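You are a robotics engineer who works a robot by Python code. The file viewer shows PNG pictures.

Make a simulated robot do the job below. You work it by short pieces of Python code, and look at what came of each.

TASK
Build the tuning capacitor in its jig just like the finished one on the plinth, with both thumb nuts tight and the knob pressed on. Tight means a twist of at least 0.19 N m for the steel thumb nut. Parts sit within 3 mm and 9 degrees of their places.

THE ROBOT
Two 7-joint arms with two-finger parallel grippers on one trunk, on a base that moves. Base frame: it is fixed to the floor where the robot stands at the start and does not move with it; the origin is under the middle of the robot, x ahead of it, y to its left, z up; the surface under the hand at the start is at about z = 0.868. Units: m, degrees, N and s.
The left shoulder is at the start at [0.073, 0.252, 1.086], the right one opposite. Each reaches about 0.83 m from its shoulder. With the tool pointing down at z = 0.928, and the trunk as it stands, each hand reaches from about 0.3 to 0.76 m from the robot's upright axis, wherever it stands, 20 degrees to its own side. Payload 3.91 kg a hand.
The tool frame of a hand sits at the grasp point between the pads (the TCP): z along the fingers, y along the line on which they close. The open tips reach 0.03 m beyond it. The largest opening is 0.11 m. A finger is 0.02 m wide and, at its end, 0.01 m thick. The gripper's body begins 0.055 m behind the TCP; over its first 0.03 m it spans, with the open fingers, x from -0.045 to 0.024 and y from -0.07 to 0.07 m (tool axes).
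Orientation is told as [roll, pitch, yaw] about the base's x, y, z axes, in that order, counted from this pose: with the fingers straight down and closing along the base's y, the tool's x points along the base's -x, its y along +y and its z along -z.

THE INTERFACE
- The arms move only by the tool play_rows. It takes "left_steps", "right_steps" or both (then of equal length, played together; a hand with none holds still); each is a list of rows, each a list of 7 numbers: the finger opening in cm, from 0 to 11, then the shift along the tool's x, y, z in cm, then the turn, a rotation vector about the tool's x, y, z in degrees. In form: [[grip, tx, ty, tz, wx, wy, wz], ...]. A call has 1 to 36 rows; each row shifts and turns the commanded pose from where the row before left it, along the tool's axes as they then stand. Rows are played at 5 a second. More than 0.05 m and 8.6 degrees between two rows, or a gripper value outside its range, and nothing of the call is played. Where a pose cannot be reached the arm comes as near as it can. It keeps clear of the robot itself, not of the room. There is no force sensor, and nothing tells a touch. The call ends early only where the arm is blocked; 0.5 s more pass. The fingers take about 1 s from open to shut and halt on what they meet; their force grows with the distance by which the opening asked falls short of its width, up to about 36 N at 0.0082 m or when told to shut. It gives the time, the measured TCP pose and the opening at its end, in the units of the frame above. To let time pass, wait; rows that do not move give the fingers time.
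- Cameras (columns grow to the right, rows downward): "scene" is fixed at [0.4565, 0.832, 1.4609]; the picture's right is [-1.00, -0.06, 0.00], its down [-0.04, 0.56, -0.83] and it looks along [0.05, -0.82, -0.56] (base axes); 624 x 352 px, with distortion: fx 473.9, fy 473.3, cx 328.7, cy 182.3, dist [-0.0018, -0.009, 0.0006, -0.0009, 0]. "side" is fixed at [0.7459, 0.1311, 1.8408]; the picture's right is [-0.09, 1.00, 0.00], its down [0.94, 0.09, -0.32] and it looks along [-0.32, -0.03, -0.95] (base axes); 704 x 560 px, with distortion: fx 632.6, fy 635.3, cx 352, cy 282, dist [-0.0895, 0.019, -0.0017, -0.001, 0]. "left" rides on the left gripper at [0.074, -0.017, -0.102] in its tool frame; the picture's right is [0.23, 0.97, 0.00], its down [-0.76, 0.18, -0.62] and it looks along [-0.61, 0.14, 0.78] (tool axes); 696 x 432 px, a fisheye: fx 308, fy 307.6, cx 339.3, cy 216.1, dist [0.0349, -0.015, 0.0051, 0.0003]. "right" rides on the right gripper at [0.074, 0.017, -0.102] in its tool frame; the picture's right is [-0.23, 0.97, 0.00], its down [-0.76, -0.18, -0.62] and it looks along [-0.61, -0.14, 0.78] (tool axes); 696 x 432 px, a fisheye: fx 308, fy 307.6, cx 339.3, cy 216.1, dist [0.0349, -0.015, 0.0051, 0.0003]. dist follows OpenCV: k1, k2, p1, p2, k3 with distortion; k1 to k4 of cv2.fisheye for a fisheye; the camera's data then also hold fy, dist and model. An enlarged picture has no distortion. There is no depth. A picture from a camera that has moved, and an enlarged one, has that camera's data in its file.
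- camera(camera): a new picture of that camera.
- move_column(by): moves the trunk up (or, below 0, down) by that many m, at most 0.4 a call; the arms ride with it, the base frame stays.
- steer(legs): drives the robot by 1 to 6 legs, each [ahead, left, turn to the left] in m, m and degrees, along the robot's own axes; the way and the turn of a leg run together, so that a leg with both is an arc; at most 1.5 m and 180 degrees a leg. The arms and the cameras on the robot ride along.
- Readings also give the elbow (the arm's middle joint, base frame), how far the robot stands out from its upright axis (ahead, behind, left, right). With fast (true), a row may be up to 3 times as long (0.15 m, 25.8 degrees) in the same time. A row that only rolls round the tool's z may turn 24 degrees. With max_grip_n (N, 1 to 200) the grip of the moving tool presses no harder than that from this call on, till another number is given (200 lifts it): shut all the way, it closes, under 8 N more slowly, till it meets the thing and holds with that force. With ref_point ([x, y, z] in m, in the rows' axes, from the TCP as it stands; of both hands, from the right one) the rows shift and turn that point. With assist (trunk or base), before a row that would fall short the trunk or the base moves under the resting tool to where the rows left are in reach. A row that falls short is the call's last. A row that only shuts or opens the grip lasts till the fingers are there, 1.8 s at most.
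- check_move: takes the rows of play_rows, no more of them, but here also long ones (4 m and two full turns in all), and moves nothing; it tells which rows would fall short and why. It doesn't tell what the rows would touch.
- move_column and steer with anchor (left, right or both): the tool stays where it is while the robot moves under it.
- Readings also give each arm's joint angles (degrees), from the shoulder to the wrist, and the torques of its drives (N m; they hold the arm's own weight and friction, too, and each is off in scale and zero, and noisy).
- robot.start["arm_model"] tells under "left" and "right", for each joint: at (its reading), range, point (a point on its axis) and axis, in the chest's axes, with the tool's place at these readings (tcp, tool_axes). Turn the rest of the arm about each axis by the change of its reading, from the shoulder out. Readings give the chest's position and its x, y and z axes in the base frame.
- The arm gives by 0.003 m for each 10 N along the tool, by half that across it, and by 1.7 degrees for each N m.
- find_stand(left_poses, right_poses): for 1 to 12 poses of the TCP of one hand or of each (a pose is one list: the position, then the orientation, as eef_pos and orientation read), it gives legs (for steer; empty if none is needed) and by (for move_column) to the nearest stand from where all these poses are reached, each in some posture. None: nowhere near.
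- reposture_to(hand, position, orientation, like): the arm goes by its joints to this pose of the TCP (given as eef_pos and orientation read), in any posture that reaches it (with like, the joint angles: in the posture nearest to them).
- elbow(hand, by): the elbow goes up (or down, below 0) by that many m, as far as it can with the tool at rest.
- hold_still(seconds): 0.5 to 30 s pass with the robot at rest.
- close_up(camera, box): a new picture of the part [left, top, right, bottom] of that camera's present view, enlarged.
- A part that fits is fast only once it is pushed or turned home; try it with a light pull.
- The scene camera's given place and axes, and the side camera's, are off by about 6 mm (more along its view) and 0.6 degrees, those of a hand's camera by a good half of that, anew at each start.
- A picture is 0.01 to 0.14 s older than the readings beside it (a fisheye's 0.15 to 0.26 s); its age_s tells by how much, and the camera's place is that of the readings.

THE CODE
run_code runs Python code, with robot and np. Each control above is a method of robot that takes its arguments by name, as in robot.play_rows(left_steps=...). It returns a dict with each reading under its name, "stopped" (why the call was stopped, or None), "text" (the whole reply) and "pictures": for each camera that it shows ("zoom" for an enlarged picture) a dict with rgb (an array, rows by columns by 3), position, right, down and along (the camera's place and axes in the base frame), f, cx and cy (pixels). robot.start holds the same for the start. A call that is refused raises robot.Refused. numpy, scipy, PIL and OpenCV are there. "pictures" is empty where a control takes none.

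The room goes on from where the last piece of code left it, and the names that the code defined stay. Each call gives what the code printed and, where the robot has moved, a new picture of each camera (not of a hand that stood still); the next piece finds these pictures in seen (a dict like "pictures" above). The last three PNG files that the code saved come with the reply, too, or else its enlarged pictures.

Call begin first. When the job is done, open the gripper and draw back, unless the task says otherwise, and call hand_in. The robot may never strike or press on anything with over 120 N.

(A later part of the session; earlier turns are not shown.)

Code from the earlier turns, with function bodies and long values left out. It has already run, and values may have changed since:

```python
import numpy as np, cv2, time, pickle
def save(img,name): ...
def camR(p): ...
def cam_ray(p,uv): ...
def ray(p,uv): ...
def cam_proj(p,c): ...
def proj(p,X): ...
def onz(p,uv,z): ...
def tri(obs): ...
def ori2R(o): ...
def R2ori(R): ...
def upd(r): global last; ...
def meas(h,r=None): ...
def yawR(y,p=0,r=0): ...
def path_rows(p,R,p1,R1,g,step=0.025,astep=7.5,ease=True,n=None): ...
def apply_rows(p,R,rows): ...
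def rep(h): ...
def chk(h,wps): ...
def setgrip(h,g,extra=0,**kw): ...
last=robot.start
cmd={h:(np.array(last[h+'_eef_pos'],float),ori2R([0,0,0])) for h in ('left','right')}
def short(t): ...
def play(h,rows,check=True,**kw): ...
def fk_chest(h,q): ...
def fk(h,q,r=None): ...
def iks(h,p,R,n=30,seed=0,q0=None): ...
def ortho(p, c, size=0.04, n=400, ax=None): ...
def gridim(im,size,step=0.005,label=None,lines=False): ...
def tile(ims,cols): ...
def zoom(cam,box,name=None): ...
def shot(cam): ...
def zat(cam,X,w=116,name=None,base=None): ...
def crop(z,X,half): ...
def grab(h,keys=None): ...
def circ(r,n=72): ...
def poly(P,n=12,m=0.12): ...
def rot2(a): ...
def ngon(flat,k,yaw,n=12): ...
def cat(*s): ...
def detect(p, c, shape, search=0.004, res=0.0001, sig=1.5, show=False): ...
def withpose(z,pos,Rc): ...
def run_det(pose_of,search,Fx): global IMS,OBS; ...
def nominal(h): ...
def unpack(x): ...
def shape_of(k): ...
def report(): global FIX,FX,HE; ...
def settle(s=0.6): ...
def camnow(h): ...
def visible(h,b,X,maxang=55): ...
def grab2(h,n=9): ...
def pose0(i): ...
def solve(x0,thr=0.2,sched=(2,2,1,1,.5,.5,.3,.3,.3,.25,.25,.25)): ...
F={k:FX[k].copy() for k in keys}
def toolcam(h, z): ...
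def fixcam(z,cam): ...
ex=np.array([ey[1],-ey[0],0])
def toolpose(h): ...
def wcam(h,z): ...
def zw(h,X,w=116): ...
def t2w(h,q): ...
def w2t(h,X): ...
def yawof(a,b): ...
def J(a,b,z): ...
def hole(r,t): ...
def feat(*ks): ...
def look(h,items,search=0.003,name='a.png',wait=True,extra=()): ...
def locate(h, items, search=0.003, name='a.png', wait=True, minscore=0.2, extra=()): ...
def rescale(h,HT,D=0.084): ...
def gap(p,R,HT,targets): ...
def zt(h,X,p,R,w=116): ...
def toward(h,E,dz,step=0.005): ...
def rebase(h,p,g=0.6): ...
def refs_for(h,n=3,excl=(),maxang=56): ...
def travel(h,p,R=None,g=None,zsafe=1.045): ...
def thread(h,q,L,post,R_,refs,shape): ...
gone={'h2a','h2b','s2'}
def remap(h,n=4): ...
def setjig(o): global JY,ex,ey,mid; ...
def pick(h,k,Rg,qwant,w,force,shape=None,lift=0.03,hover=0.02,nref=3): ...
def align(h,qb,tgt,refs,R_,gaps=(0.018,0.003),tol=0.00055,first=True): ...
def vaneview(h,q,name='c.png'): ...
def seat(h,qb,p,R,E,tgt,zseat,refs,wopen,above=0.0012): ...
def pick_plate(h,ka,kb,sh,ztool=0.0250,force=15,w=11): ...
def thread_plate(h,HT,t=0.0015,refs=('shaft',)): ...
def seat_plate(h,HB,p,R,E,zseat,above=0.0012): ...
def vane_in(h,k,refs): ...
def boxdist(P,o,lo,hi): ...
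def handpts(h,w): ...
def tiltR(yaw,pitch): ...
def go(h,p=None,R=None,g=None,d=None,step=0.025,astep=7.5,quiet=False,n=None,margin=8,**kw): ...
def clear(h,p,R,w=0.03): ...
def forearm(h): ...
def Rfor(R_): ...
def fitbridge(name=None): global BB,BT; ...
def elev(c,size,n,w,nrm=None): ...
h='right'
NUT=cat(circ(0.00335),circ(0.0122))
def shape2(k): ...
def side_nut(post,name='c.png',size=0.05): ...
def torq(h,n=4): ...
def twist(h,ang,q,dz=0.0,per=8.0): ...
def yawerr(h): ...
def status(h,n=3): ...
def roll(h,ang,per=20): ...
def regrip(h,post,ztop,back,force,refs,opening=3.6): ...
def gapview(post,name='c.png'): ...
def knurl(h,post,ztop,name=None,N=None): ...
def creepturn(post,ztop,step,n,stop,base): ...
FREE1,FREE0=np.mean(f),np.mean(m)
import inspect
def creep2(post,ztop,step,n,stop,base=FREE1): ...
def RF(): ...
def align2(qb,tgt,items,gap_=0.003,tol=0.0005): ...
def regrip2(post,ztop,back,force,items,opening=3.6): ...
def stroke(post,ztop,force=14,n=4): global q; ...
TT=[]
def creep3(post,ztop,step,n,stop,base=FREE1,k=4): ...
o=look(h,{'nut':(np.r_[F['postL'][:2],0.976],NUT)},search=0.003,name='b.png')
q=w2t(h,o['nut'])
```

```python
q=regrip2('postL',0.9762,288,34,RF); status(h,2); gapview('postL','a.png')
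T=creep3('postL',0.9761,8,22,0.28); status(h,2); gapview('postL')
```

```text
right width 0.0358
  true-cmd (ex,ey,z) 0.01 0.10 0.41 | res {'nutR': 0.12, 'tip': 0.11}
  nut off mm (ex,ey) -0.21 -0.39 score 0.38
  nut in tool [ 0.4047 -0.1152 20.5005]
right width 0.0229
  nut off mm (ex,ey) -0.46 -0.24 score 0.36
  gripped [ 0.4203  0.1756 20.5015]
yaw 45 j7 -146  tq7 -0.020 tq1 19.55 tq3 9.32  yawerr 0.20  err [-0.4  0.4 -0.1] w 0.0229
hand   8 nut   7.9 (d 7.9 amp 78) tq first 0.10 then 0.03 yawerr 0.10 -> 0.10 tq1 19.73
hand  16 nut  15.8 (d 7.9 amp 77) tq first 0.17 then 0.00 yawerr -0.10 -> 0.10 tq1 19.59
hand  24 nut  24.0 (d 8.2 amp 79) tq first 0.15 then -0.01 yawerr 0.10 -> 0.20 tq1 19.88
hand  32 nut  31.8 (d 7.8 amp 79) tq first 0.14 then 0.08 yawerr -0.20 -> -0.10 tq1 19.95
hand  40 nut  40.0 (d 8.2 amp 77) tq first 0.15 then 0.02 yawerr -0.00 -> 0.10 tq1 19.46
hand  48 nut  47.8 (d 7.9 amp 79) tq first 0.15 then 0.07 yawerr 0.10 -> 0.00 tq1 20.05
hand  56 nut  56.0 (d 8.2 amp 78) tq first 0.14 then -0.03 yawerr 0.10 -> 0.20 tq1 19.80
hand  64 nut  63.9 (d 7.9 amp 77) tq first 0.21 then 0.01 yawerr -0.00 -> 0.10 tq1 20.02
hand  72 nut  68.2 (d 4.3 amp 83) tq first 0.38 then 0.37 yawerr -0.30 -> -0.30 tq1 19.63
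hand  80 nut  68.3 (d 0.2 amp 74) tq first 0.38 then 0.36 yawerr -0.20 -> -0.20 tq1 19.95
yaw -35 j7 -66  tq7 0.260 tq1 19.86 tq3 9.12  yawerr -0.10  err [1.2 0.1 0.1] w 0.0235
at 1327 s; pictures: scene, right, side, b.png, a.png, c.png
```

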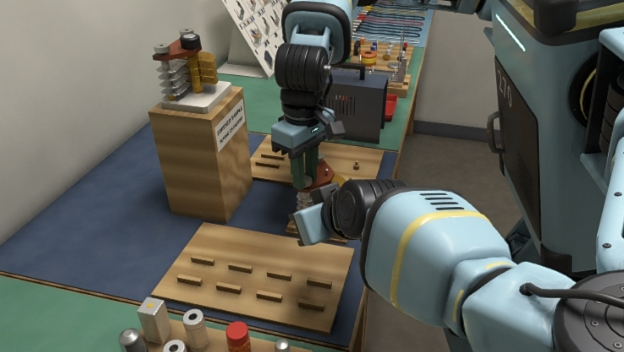

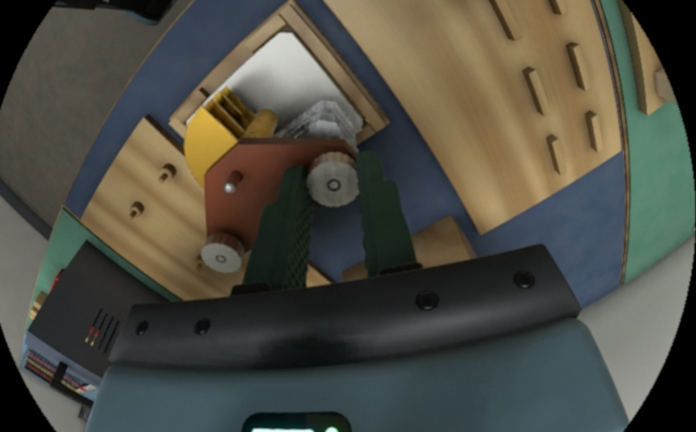

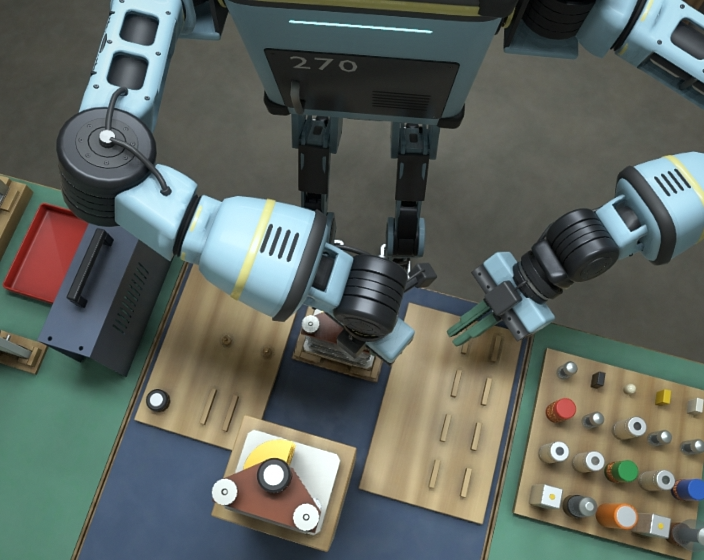

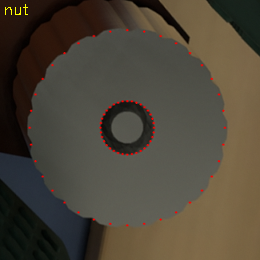

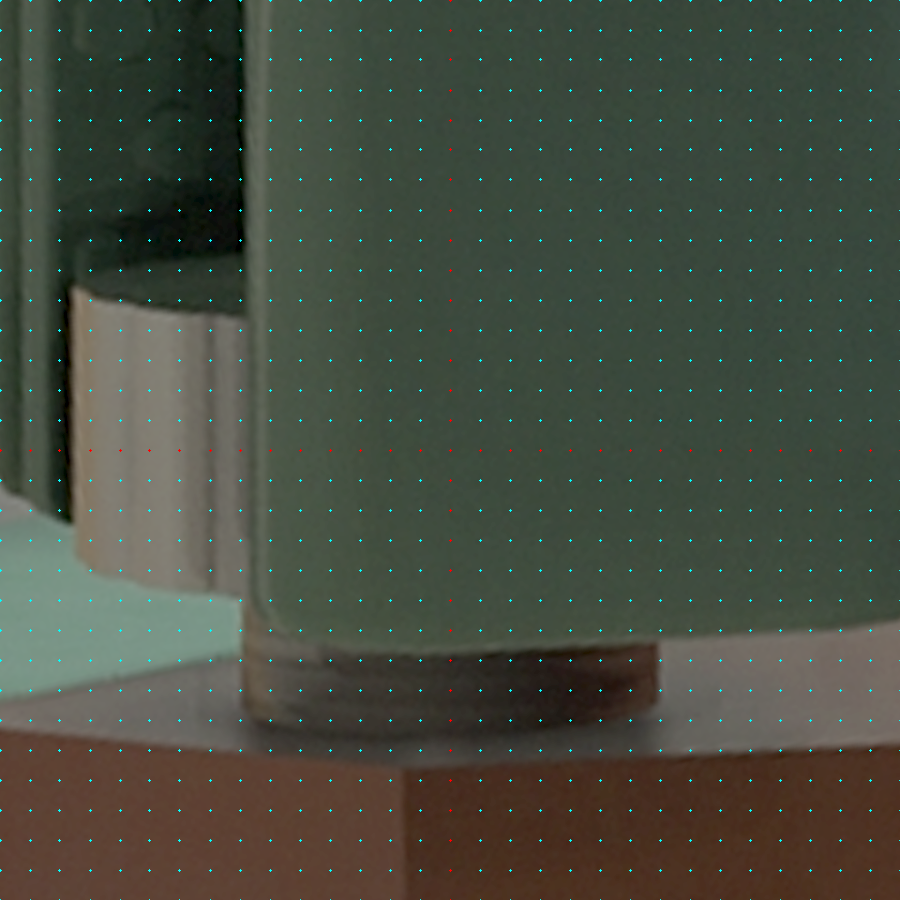

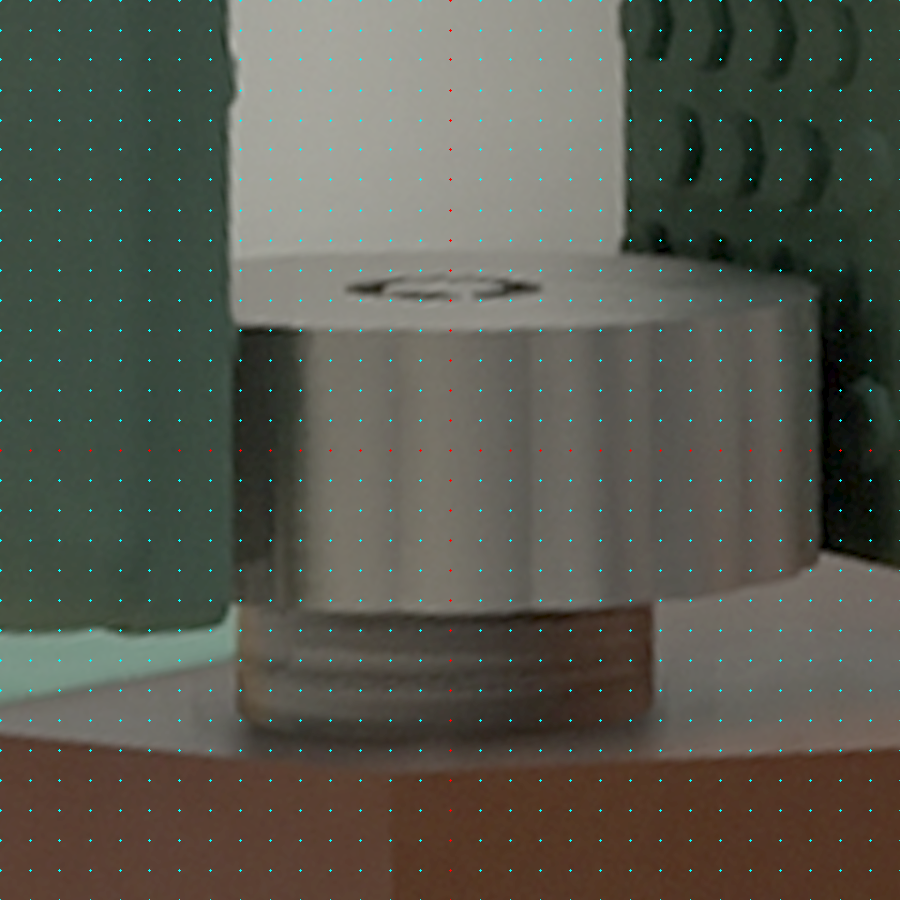

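```python
setgrip(h,3.8,max_grip_n=200)
go(h,d=(0,0,0.028),step=0.008,quiet=True); settle()
F['nutL']=np.r_[F['postL'][:2],0.976]
def RF3(): return {'nutR':(F['nutR'],NUT),'nutL':(F['nutL'],NUT),'tip':(F['tip'],circ(0.0011))}
go(h,(F['nutR'][0],F['nutR'][1],cmd[h][0][2]),yawR(-42),step=0.015); settle()
p,R=locate(h,RF3(),search=0.003,minscore=0.2); rebase(h,p,0.8)
print(last['right_joint angles'])
```

```text
right width 0.0387
right pos [0.5231 0.0482 1.0238] ori [ -0.1  -0.1 -42. ] err mm [ 3.2  0.4 -0.7] w 0.0387 t 1332.1
  true-cmd (ex,ey,z) 1.51 1.39 -0.68 | res {'nutR': 0.16, 'nutL': 0.22, 'tip': 0.28}
[119.3, 17.9, -108.3, 101.0, -79.4, 74.3, -58.4]
at 1333 s; pictures: scene, right, side, a.png
```

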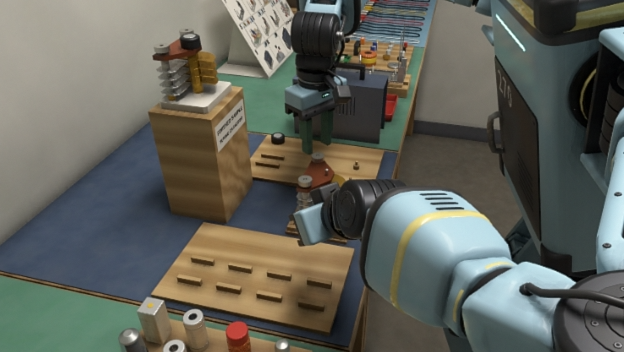

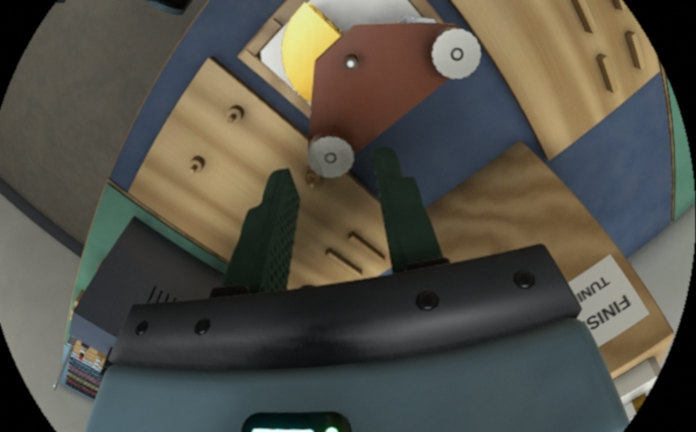

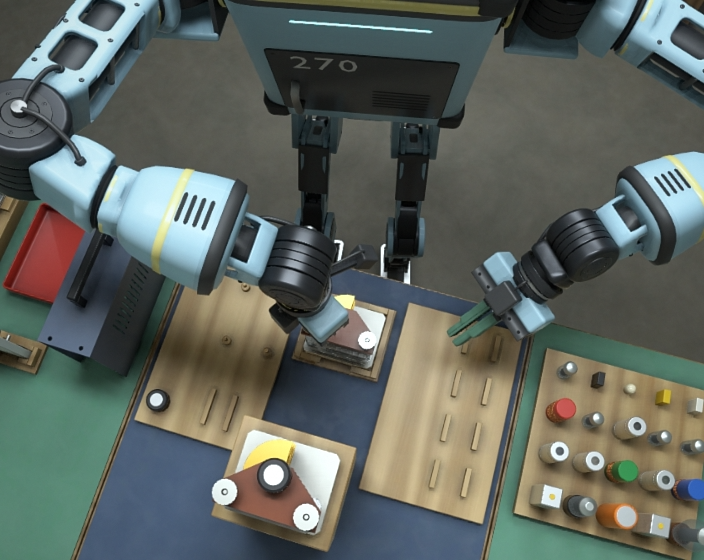

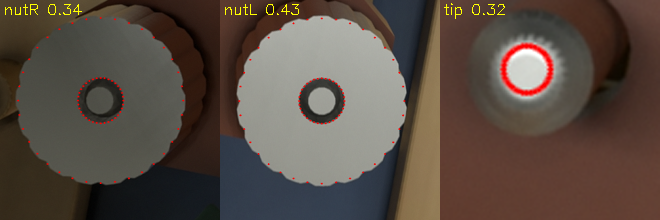

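```python
F['postR']=np.r_[F['nutR'][:2],0.9765]
go(h,np.r_[F['nutR'][:2],0.9762+0.0205+0.008],step=0.006,quiet=True)
def RFr(): return {'nutL':(F['nutL'],NUT),'tip':(F['tip'],circ(0.0011)),'nutR':(F['nutR'],NUT)}
def regrip3(post,ztop,force,items):
    p,R=locate(h,items(),search=0.003,minscore=0.18,name=None); rebase(h,p,0.8)
    T=np.r_[F[post][:2],ztop+0.0205]
    go(h,T,step=0.003,quiet=True)
    for it in range(3):
        o=look(h,{'nut':(np.r_[F[post][:2],ztop],NUT)},search=0.003,name='b.png'); qq=w2t(h,o['nut'])
        if np.hypot(*qq[:2])<0.0007 or it==2: break
        go(h,np.r_[cmd[h][0][:2]+0.7*(o['nut']-cmd[h][0])[:2],T[2]],quiet=True)
    print('  nut in tool',qq*1000)
    setgrip(h,0,extra=1,max_grip_n=force)
    o=look(h,{'nut':(np.r_[F[post][:2],ztop],NUT)},search=0.003,name=None); qq=w2t(h,o['nut']); print('  gripped',qq*1000)
    return qq
q=regrip3('postR',0.9762,36,RFr); status(h,2)
def creep4(post,ztop,step,n,base=FREE1):
    ph0=knurl(h,post,ztop,N=18)[0]; tot=0; hand=0; stuck=0
    for i in range(n):
        r=twist(h,step,q,step/360*0.0007); hand+=step; t0=r[h+'_joint torques'][6]; ye=yawerr(h)
        t1=settle(0.5)[h+'_joint torques'][6]
        ph,a=knurl(h,post,ztop,N=18); dd=(ph0-ph+8)%20-8; tot+=dd; ph0=ph
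        print('hand %3.0f nut %5.1f (d %.1f amp %.0f) tq first %.2f then %.2f yawerr %.2f -> %.2f tq1 %.2f w %.4f'%(hand,tot,dd,a,t0-base,t1-base,ye,yawerr(h),last[h+'_joint torques'][0],last[h+'_grip_width']))
        stuck=stuck+1 if dd<0.35*step else 0
        if stuck>=2 or t1-base>0.55: break
creep4('postR',0.9762,6,22); status(h,3)
```

```text
true-cmd (ex,ey,z) -1.00 -0.99 0.60 | res {'nutL': 0.19, 'tip': 0.09, 'nutR': 0.09}
  nut off mm (ex,ey) 0.50 -0.18 score 0.39
  nut in tool [-0.4864  0.1397 20.5007]
right width 0.0229
  nut off mm (ex,ey) 0.46 -0.06 score 0.35
  gripped [-0.3917  0.2242 20.5004]
yaw -42 j7 -58  tq7 -0.020 tq1 18.91 tq3 9.21  yawerr 0.00  err [ 1.  -0.   0.5] w 0.0229
hand   6 nut   5.9 (d 5.9 amp 90) tq first 0.30 then 0.26 yawerr -0.40 -> -0.00 tq1 19.55 w 0.0229
hand  12 nut  11.9 (d 5.9 amp 88) tq first 0.28 then 0.14 yawerr -0.30 -> -0.00 tq1 20.22 w 0.0229
hand  18 nut  18.0 (d 6.1 amp 90) tq first 0.28 then 0.16 yawerr -0.30 -> 0.10 tq1 18.97 w 0.0229
hand  24 nut  22.4 (d 4.4 amp 82) tq first 0.51 then 0.46 yawerr -0.40 -> -0.40 tq1 18.92 w 0.0230
hand  30 nut  21.8 (d -0.6 amp 71) tq first 0.38 then 0.29 yawerr -0.40 -> -0.40 tq1 19.34 w 0.0236
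hand  36 nut  21.5 (d -0.3 amp 77) tq first 0.34 then 0.23 yawerr -0.10 -> -0.10 tq1 18.58 w 0.0239
yaw -78 j7 -22  tq7 0.230 tq1 19.09 tq3 9.02  yawerr -0.10  err [1.1 0.  0.6] w 0.0239
at 1348 s; pictures: scene, right, side, b.png
```

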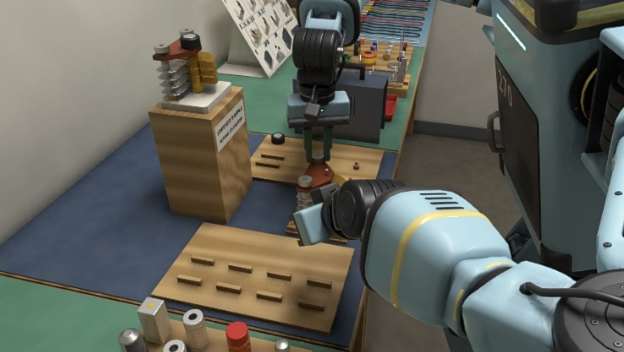

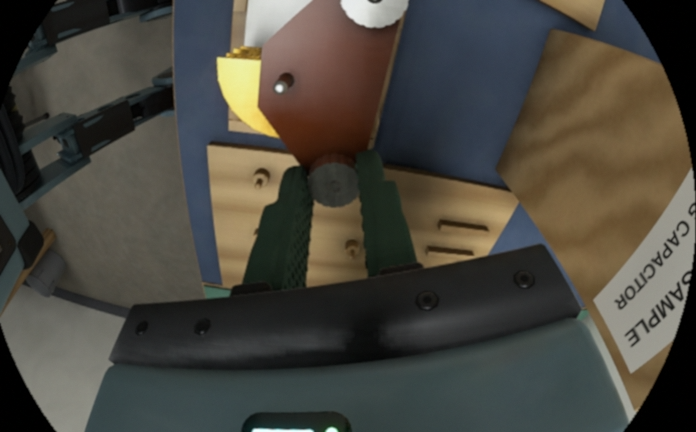

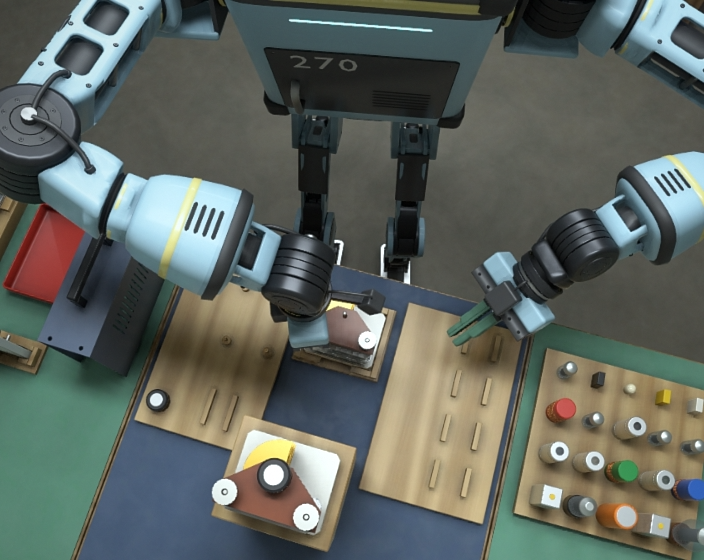

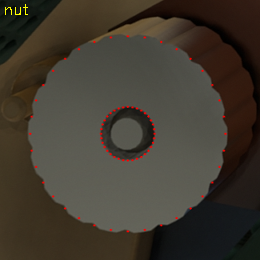

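```python
def proof(post,ztop,lim=0.4,nmax=7):
    ph0=knurl(h,post,ztop,N=18)[0]; hand=0
    for i in range(nmax):
        r=twist(h,1.0,q,0); hand+=1; t0=r[h+'_joint torques'][6]
        ts=[settle(0.5)[h+'_joint torques'][6] for _ in range(4)]
        ph,a=knurl(h,post,ztop,N=18); dd=(ph0-ph+10)%20-10
        print('hand %d nut %.1f tq first %.2f held %.2f w %.4f'%(hand,dd,t0-FREE1,np.mean(ts)-FREE0,last[h+'_grip_width']))
        if np.mean(ts)-FREE0>lim: break
setgrip(h,3.4,max_grip_n=200); roll(h,-15)
q=regrip3('postR',0.9761,36,lambda:{'tip':(F['tip'],circ(0.0011)),'nutR':(F['nutR'],NUT)}); status(h,2)
proof('postR',0.9761)
```

```text
right width 0.0339
  true-cmd (ex,ey,z) -0.44 -0.14 0.00 | res {'tip': 0.09, 'nutR': 0.06}
  nut off mm (ex,ey) 0.43 -0.32 score 0.28
  nut in tool [-0.4754  0.1811 20.5006]
right width 0.0228
  nut off mm (ex,ey) 0.42 -0.32 score 0.26
  gripped [-0.4709  0.1803 20.5006]
yaw -63 j7 -37  tq7 -0.020 tq1 19.11 tq3 9.25  yawerr 0.30  err [1.1 0.1 0.6] w 0.0228
hand 1 nut 0.1 tq first 0.36 held 0.39 w 0.0228
hand 2 nut 0.2 tq first 0.42 held 0.37 w 0.0230
hand 3 nut 0.3 tq first 0.49 held 0.49 w 0.0231
at 1360 s; pictures: scene, right, side, b.png
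```

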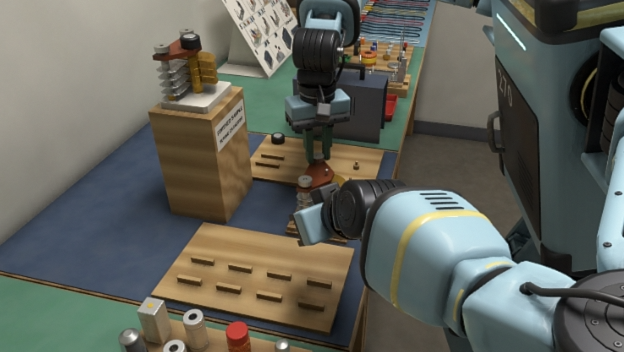

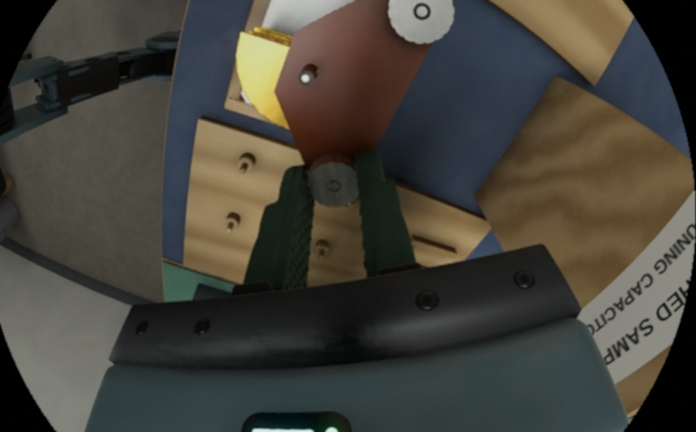

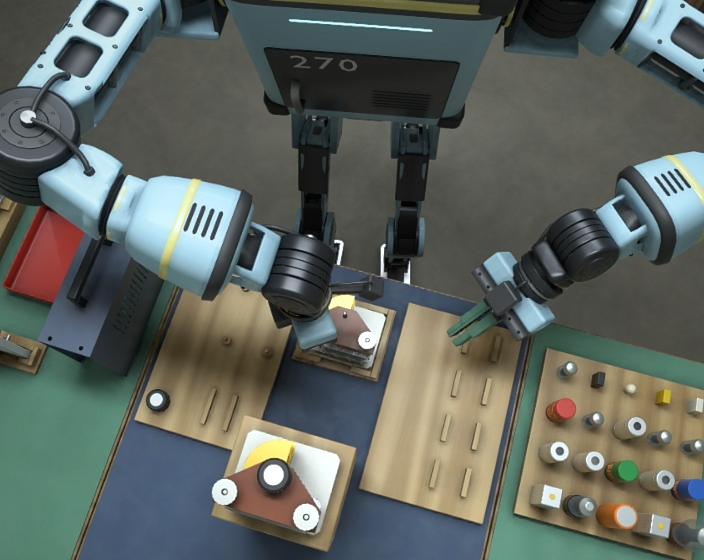

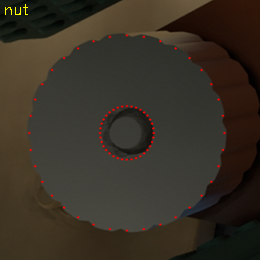

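```python
setgrip(h,3.8,max_grip_n=200)
go(h,d=(0,0,0.028),step=0.008,quiet=True)
go(h,(F['nutL'][0],F['nutL'][1],cmd[h][0][2]),yawR(-23),step=0.015); settle()
p,R=locate(h,RF3(),search=0.003,minscore=0.2); rebase(h,p,0.8)
go(h,np.r_[F['nutL'][:2],0.9762+0.0205+0.008],step=0.006,quiet=True)
q=regrip3('postL',0.976,36,RF3); status(h,2)
proof('postL',0.976,lim=0.38)
```

```text
right width 0.0382
right pos [0.5367 0.129  1.0262] ori [  0.    0.1 -23.1] err mm [ 0.6 -1.3  1.6] w 0.0382 t 1364.7
  true-cmd (ex,ey,z) -0.30 -0.48 0.90 | res {'nutR': 0.09, 'nutL': 0.23, 'tip': 0.19}
  true-cmd (ex,ey,z) 0.37 0.15 0.66 | res {'nutR': 0.08, 'nutL': 0.24, 'tip': 0.22}
  nut off mm (ex,ey) 0.04 -0.64 score 0.42
  nut in tool [-0.1806 -0.5771 20.501 ]
right width 0.0229
  nut off mm (ex,ey) 0.13 0.02 score 0.42
  gripped [-0.1186  0.0841 20.4999]
yaw -23 j7 -78  tq7 0.000 tq1 20.16 tq3 9.88  yawerr 0.40  err [ 1.  -0.9 -0.9] w 0.0229
hand 1 nut -0.4 tq first 0.26 held 0.24 w 0.0229
hand 2 nut -0.3 tq first 0.31 held 0.34 w 0.0229
hand 3 nut -0.3 tq first 0.35 held 0.39 w 0.0229
at 1380 s; pictures: scene, right, side, a.png, b.png
```

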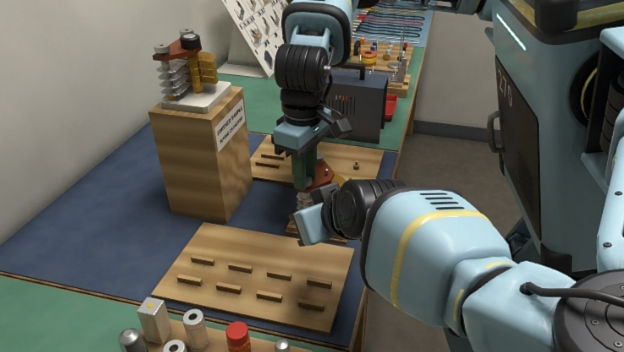

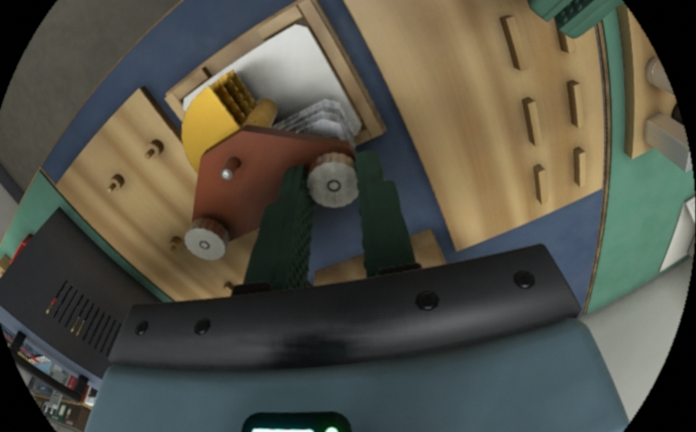

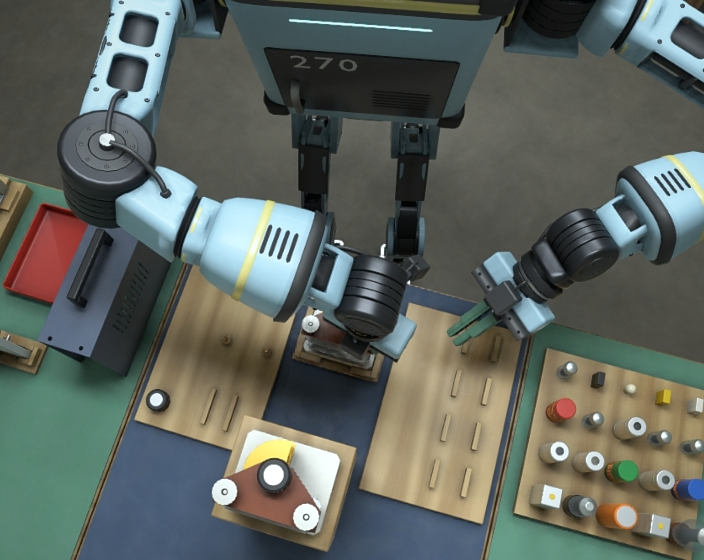

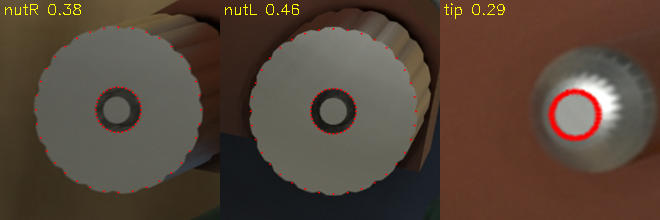

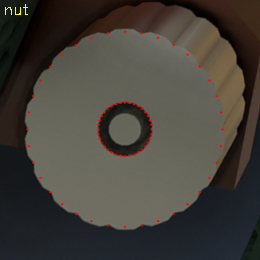

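```python
setgrip(h,3.8,max_grip_n=200)
go(h,d=(0,0,0.05),step=0.01,quiet=True); settle()
p,R=locate(h,RF3(),search=0.003,minscore=0.2,name=None); rebase(h,p,0.8)
Rg=yawR(-100)
go(h,(0.50,-0.03,1.05),Rg,quiet=True)
go(h,(0.57,-0.15,1.045),Rg,quiet=True)
go(h,(F['knob'][0],F['knob'][1],1.045),Rg); forearm(h)
setgrip(h,4.4); settle()
a=robot.close_up(camera='side',box=[205,425,335,545])['pictures']['zoom']['rgb']
b=robot.close_up(camera='scene',box=[140,15,240,115])['pictures']['zoom']['rgb']
g=lambda im:np.clip((im/255.)**0.65*255,0,255).astype(np.uint8)
save(g(a),'a.png'); save(g(b),'b.png')
save(g(zw(h,F['knob'],70)['rgb']),'c.png')
```

```text
right width 0.0377
  true-cmd (ex,ey,z) 0.16 0.46 -0.70 | res {'nutR': 0.05, 'nutL': 0.16, 'tip': 0.14}
right pos [ 0.6376 -0.1843  1.0446] ori [  -0.2    0.1 -100.1] err mm [-0.8 -2.5 -0.4] w 0.0377 t 1389.8
  forearm clearance box 146 plinth 130 elbow [ 0.3878 -0.3516  1.2912] [121.4, 39.1, -115.0, 82.6, -75.0, 77.7, -40.9]
right width 0.0439
at 1391 s; pictures: scene, right, side, a.png, b.png, c.png
```

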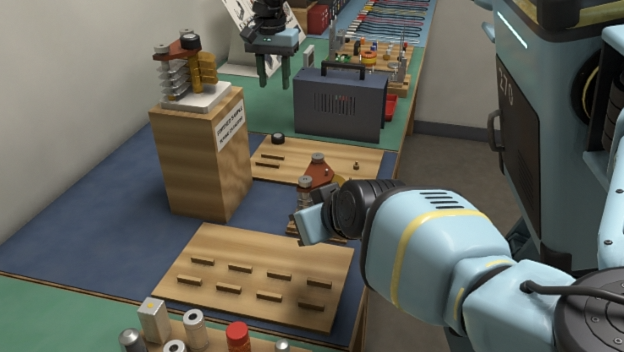

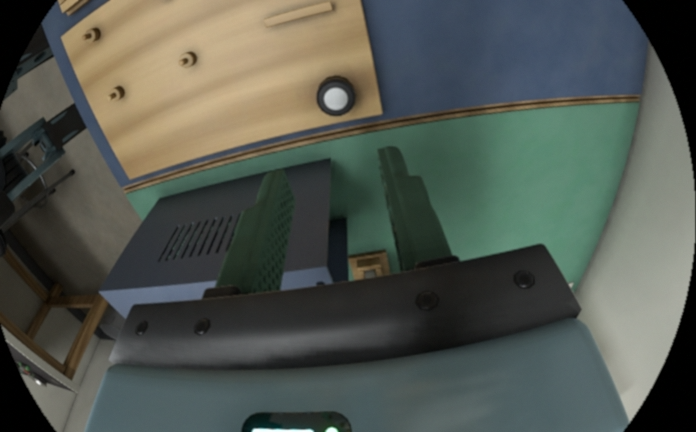

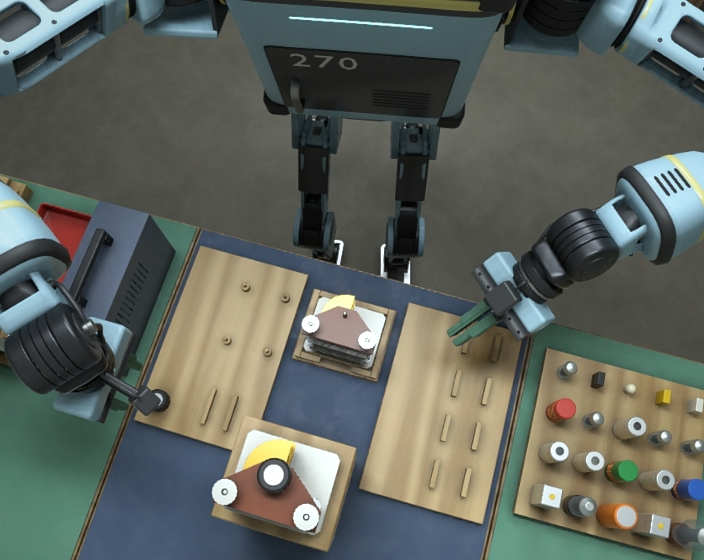

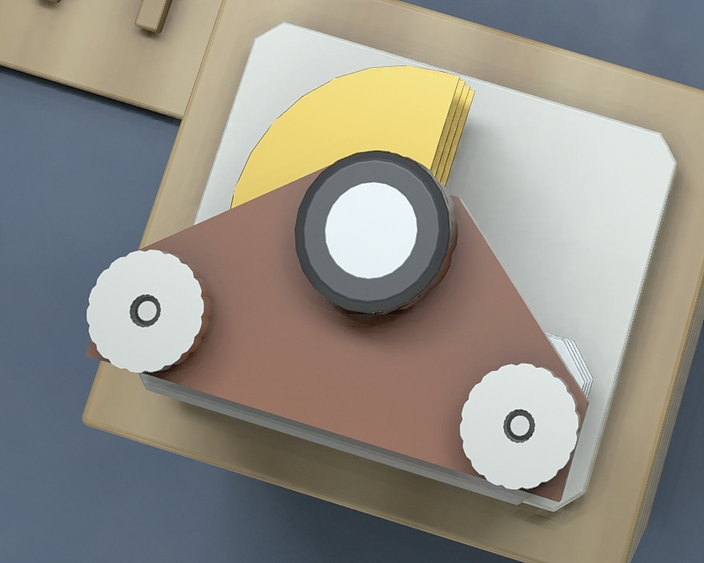

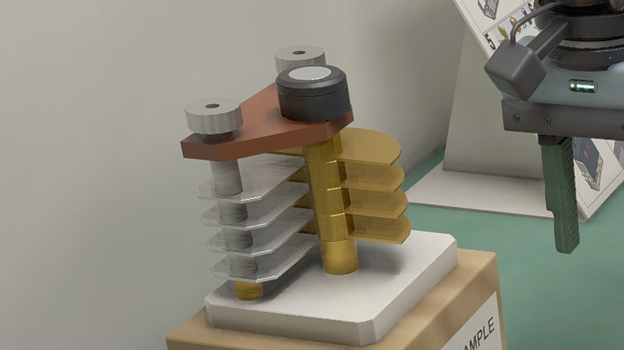

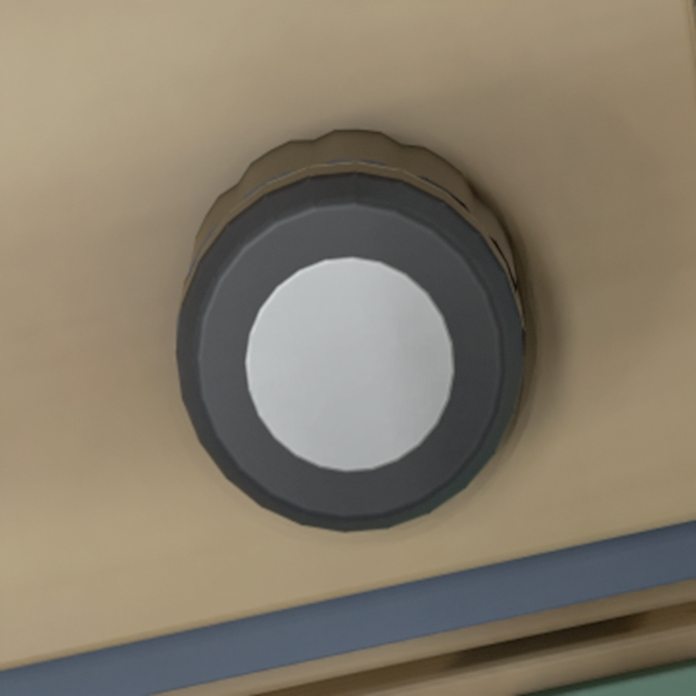

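```python
KN=shape2('knob')
T=F['knob']-Rg@np.array([0,0,0.016])
go(h,T+[0,0,0.05],Rg,step=0.02,quiet=True); forearm(h)
if last['right_elbow'][2]<1.26:
    r=robot.elbow(hand='right',by=0.045); print(r['stopped']); settle(); forearm(h)
go(h,T+[0,0,0.02],Rg,step=0.01,quiet=True); settle(); forearm(h); rep(h)
o=look(h,{'knob':(F['knob'],KN)},search=0.004); print(w2t(h,o['knob'])*1000)
print(clear(h,T,Rg,0.044))
```

```text
forearm clearance box 74 plinth 127 elbow [ 0.3981 -0.3434  1.2517] [113.8, 37.6, -118.6, 80.9, -78.7, 68.3, -40.5]
None
  forearm clearance box 83 plinth 128 elbow [ 0.4054 -0.3246  1.2917] [122.9, 32.4, -134.7, 81.1, -66.8, 59.2, -43.6]
  forearm clearance box 55 plinth 118 elbow [ 0.4121 -0.3275  1.2542] [116.0, 34.1, -128.0, 79.6, -73.6, 60.6, -41.6]
right pos [ 0.6379 -0.1821  0.924 ] ori [  -0.2    0.1 -100.1] err mm [-0.5 -0.3 -0.1] w 0.0439 t 1396.4
  knob off mm (ex,ey) -0.07 0.26 score 0.66
[ 0.2014  0.055  36.0004]
(72, 22)
at 1397 s; pictures: scene, right, side, a.png
```

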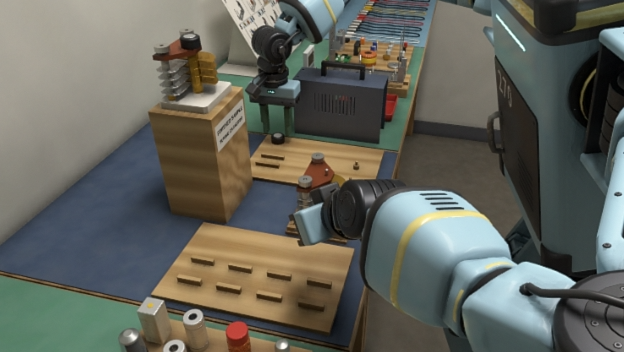

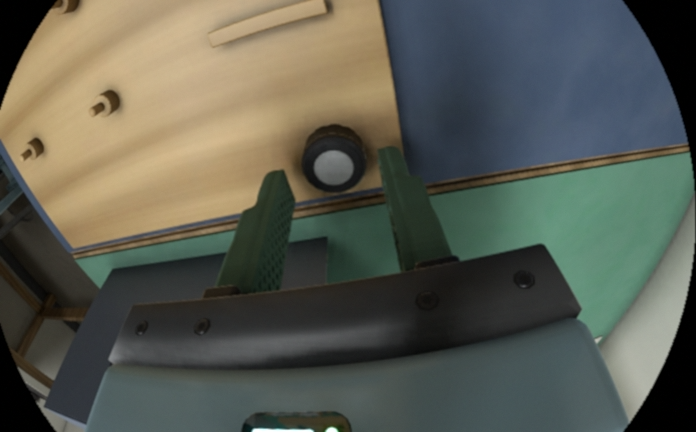

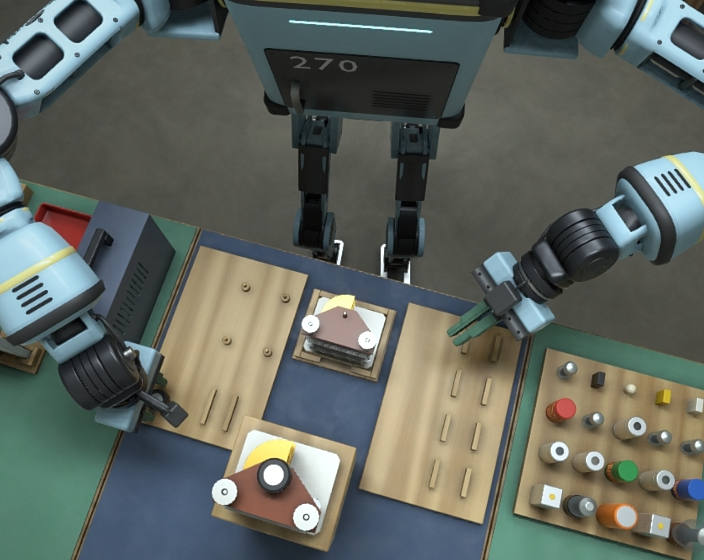

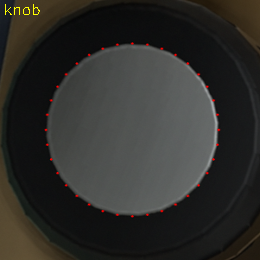

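```python
go(h,T,step=0.005,quiet=True); settle(); forearm(h); rep(h)
o=look(h,{'knob':(F['knob'],KN)},search=0.004,name=None); q=w2t(h,o['knob']); print(q*1000, 'meas z',meas(h)[0][2])
if np.hypot(*q[:2])<0.0017:
    zm=meas(h)[0][2]
    setgrip(h,0,extra=2,max_grip_n=30); gone.add('knob')
    o=look(h,{'held':(t2w(h,q),KN)},search=0.002,name=None); q=w2t(h,o['held']); print('gripped',q*1000)
    go(h,d=(0,0,0.03),step=0.006,quiet=True)
    o=look(h,{'held':(t2w(h,q),KN)},search=0.002,name='b.png'); q=w2t(h,o['held']); print('held',q*1000,last['right_grip_width'])
    save(g(zw(h,t2w(h,q),130)['rgb']),'c.png')
```

```text
forearm clearance box 38 plinth 118 elbow [ 0.4076 -0.332   1.2379] [111.0, 34.6, -124.3, 77.9, -77.3, 61.0, -41.4]
right pos [ 0.6379 -0.1832  0.9045] ori [  -0.2    0.1 -100.1] err mm [-0.5 -1.4  0.4] w 0.0439 t 1399.1
  knob off mm (ex,ey) 0.18 1.02 score 0.69
[ 0.9896  0.2444 16.001 ] meas z 0.9046
right width 0.032
  held off mm (ex,ey) -0.13 -0.00 score 0.71
gripped [ 0.9869  0.1166 16.0014]
  held off mm (ex,ey) -0.00 -0.00 score 0.71
held [ 0.9869  0.1127 16.0015] 0.032
at 1404 s; pictures: scene, right, side, b.png, c.png
```

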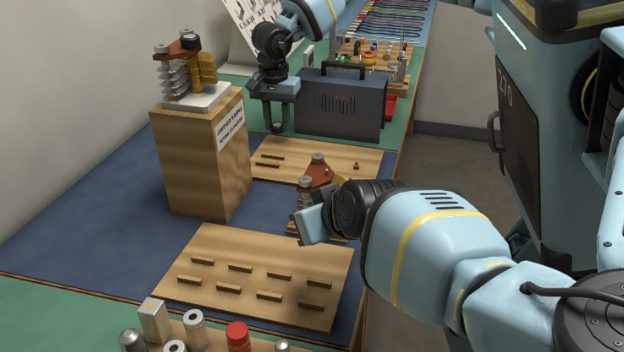

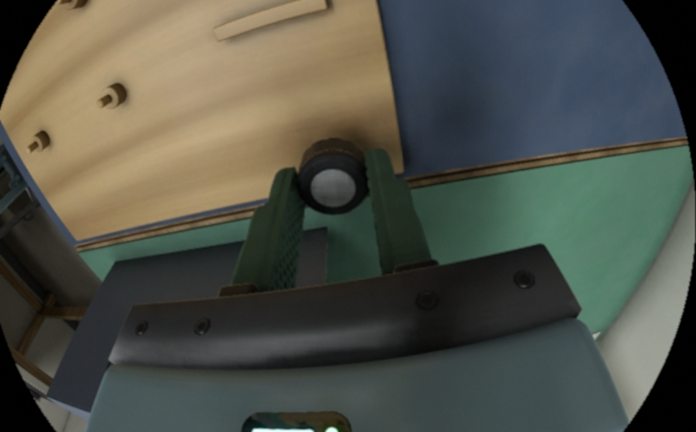

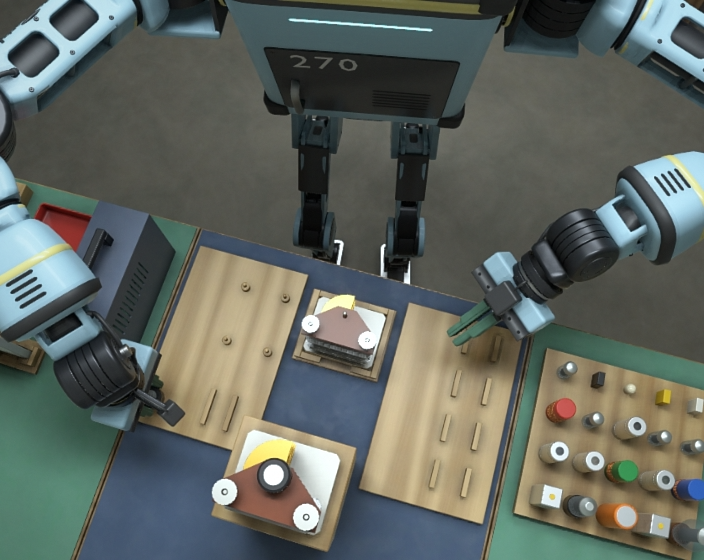

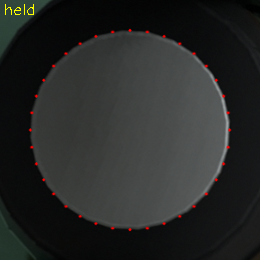

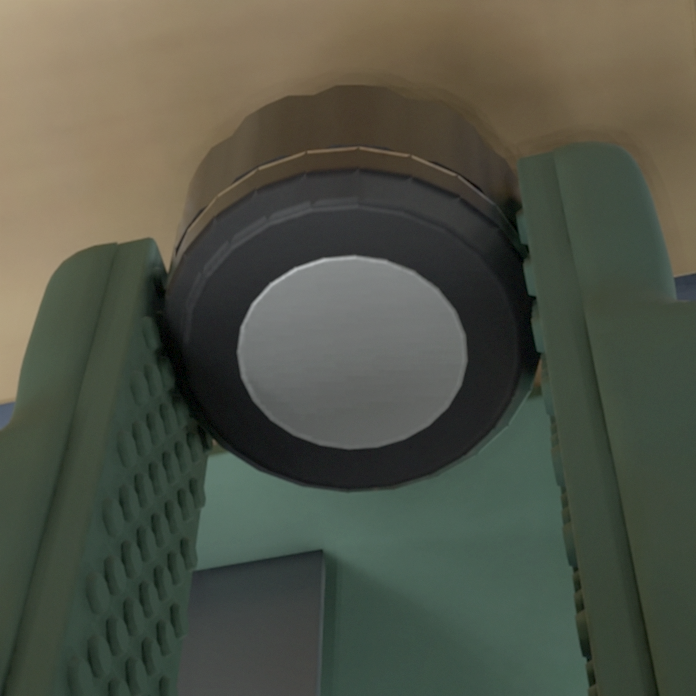

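```python
go(h,(cmd[h][0][0],cmd[h][0][1],1.05),quiet=True)
go(h,(0.57,-0.15,1.05),quiet=True)
go(h,(0.50,-0.03,1.05),quiet=True)
Rk=yawR(-190)
go(h,(0.495,0.04,1.05),yawR(-150),quiet=True)
qb=q+[0,0,0.018]
go(h,F['tip']+np.array([0,0,0.022])-0.008*ex-Rk@qb,Rk,step=0.015); settle(); print(last['right_joint angles']); forearm(h)
o=look(h,{'held':(t2w(h,q),KN)},search=0.002,name='b.png'); q=w2t(h,o['held']); print('held',q*1000,last['right_grip_width'])
p,R=locate(h,RF3(),search=0.003,minscore=0.2,wait=False); rebase(h,p,1.0)
o=look(h,RF3(),search=0.0015,name=None,wait=False); print({k:np.round((o[k]-F[k])*1000,2) for k in o})
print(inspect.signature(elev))
```

```text
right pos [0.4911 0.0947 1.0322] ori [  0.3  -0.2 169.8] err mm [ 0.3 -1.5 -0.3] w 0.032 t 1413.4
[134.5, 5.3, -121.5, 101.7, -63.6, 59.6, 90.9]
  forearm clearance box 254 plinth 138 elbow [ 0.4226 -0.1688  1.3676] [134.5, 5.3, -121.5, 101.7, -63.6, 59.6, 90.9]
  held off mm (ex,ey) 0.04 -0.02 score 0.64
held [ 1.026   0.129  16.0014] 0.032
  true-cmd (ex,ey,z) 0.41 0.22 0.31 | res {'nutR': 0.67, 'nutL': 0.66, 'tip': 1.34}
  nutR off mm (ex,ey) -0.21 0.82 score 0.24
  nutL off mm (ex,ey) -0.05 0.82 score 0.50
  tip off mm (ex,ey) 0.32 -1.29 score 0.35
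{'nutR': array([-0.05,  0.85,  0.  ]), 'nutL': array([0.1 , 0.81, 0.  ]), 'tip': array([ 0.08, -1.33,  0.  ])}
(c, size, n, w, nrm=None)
at 1415 s; pictures: scene, right, side, b.png, a.png
```

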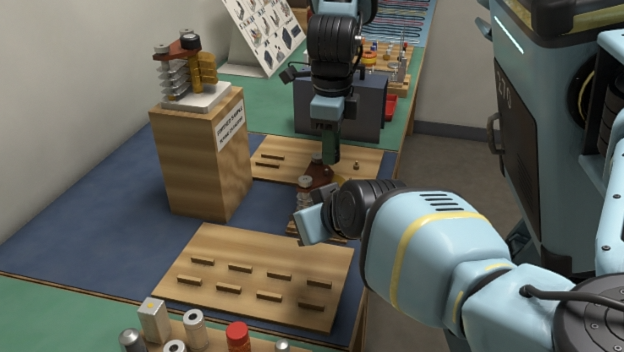

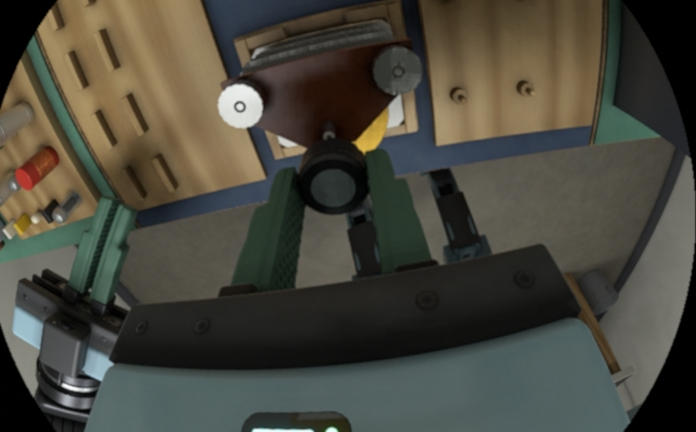

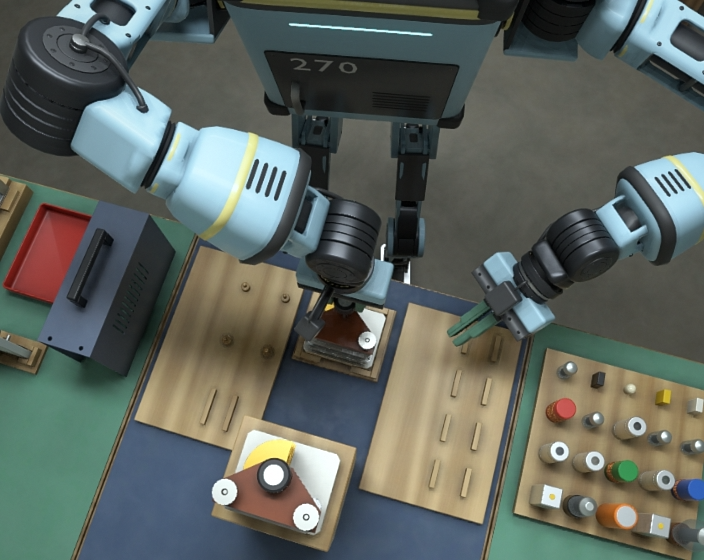

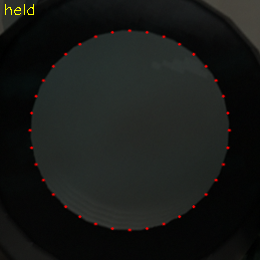

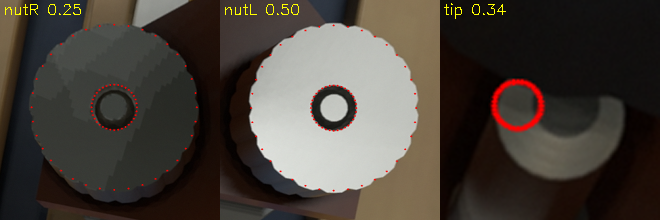

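```python
def RN(): return {'nutR':(F['nutR'],NUT),'nutL':(F['nutL'],NUT)}
go(h,d=-0.007*ex,quiet=True); settle()
p,R=locate(h,RN(),search=0.003,minscore=0.2,wait=False,name=None); rebase(h,p,1.0)
o=look(h,{**RN(),'tip':(F['tip'],circ(0.0012)),'shaft':(F['shaft'],circ(0.0029))},search=0.0012,name='a.png',wait=False); print({k:np.round((o[k]-F[k])*1000,2) for k in o})
im=elev(F['tip']+[0,0,0.012],0.08,800,110)
print(type(im))
save(g(gridim(im,0.08,0.005,lines=True)) if isinstance(im,np.ndarray) else im,'c.png')
```

```text
true-cmd (ex,ey,z) 0.73 -0.26 -0.26 | res {'nutR': 0.05, 'nutL': 0.04}
  nutR off mm (ex,ey) -0.09 -0.05 score 0.26
  nutL off mm (ex,ey) 0.06 -0.05 score 0.51
  tip off mm (ex,ey) -1.23 0.58 score 0.00
  shaft off mm (ex,ey) 0.08 0.04 score 0.61
{'nutR': array([-0.1 , -0.03,  0.  ]), 'nutL': array([ 0.05, -0.06,  0.  ]), 'tip': array([-1.1,  0.8,  0. ]), 'shaft': array([0.08, 0.02, 0.  ])}
<class 'tuple'>
Traceback (most recent call last):
  File "code125", line 7, in <module>
    save(g(gridim(im,0.08,0.005,lines=True)) if isinstance(im,np.ndarray) else im,'c.png')
    ~~~~^^^^^^^^^^^^^^^^^^^^^^^^^^^^^^^^^^^^^^^^^^^^^^^^^^^^^^^^^^^^^^^^^^^^^^^^^^^^^^^^^^
ValueError: setting an array element with a sequence. The requested array has an inhomogeneous shape after 1 dimensions. The detected shape was (2,) + inhomogeneous part.
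at 1416 s; pictures: scene, right, side, a.png
```

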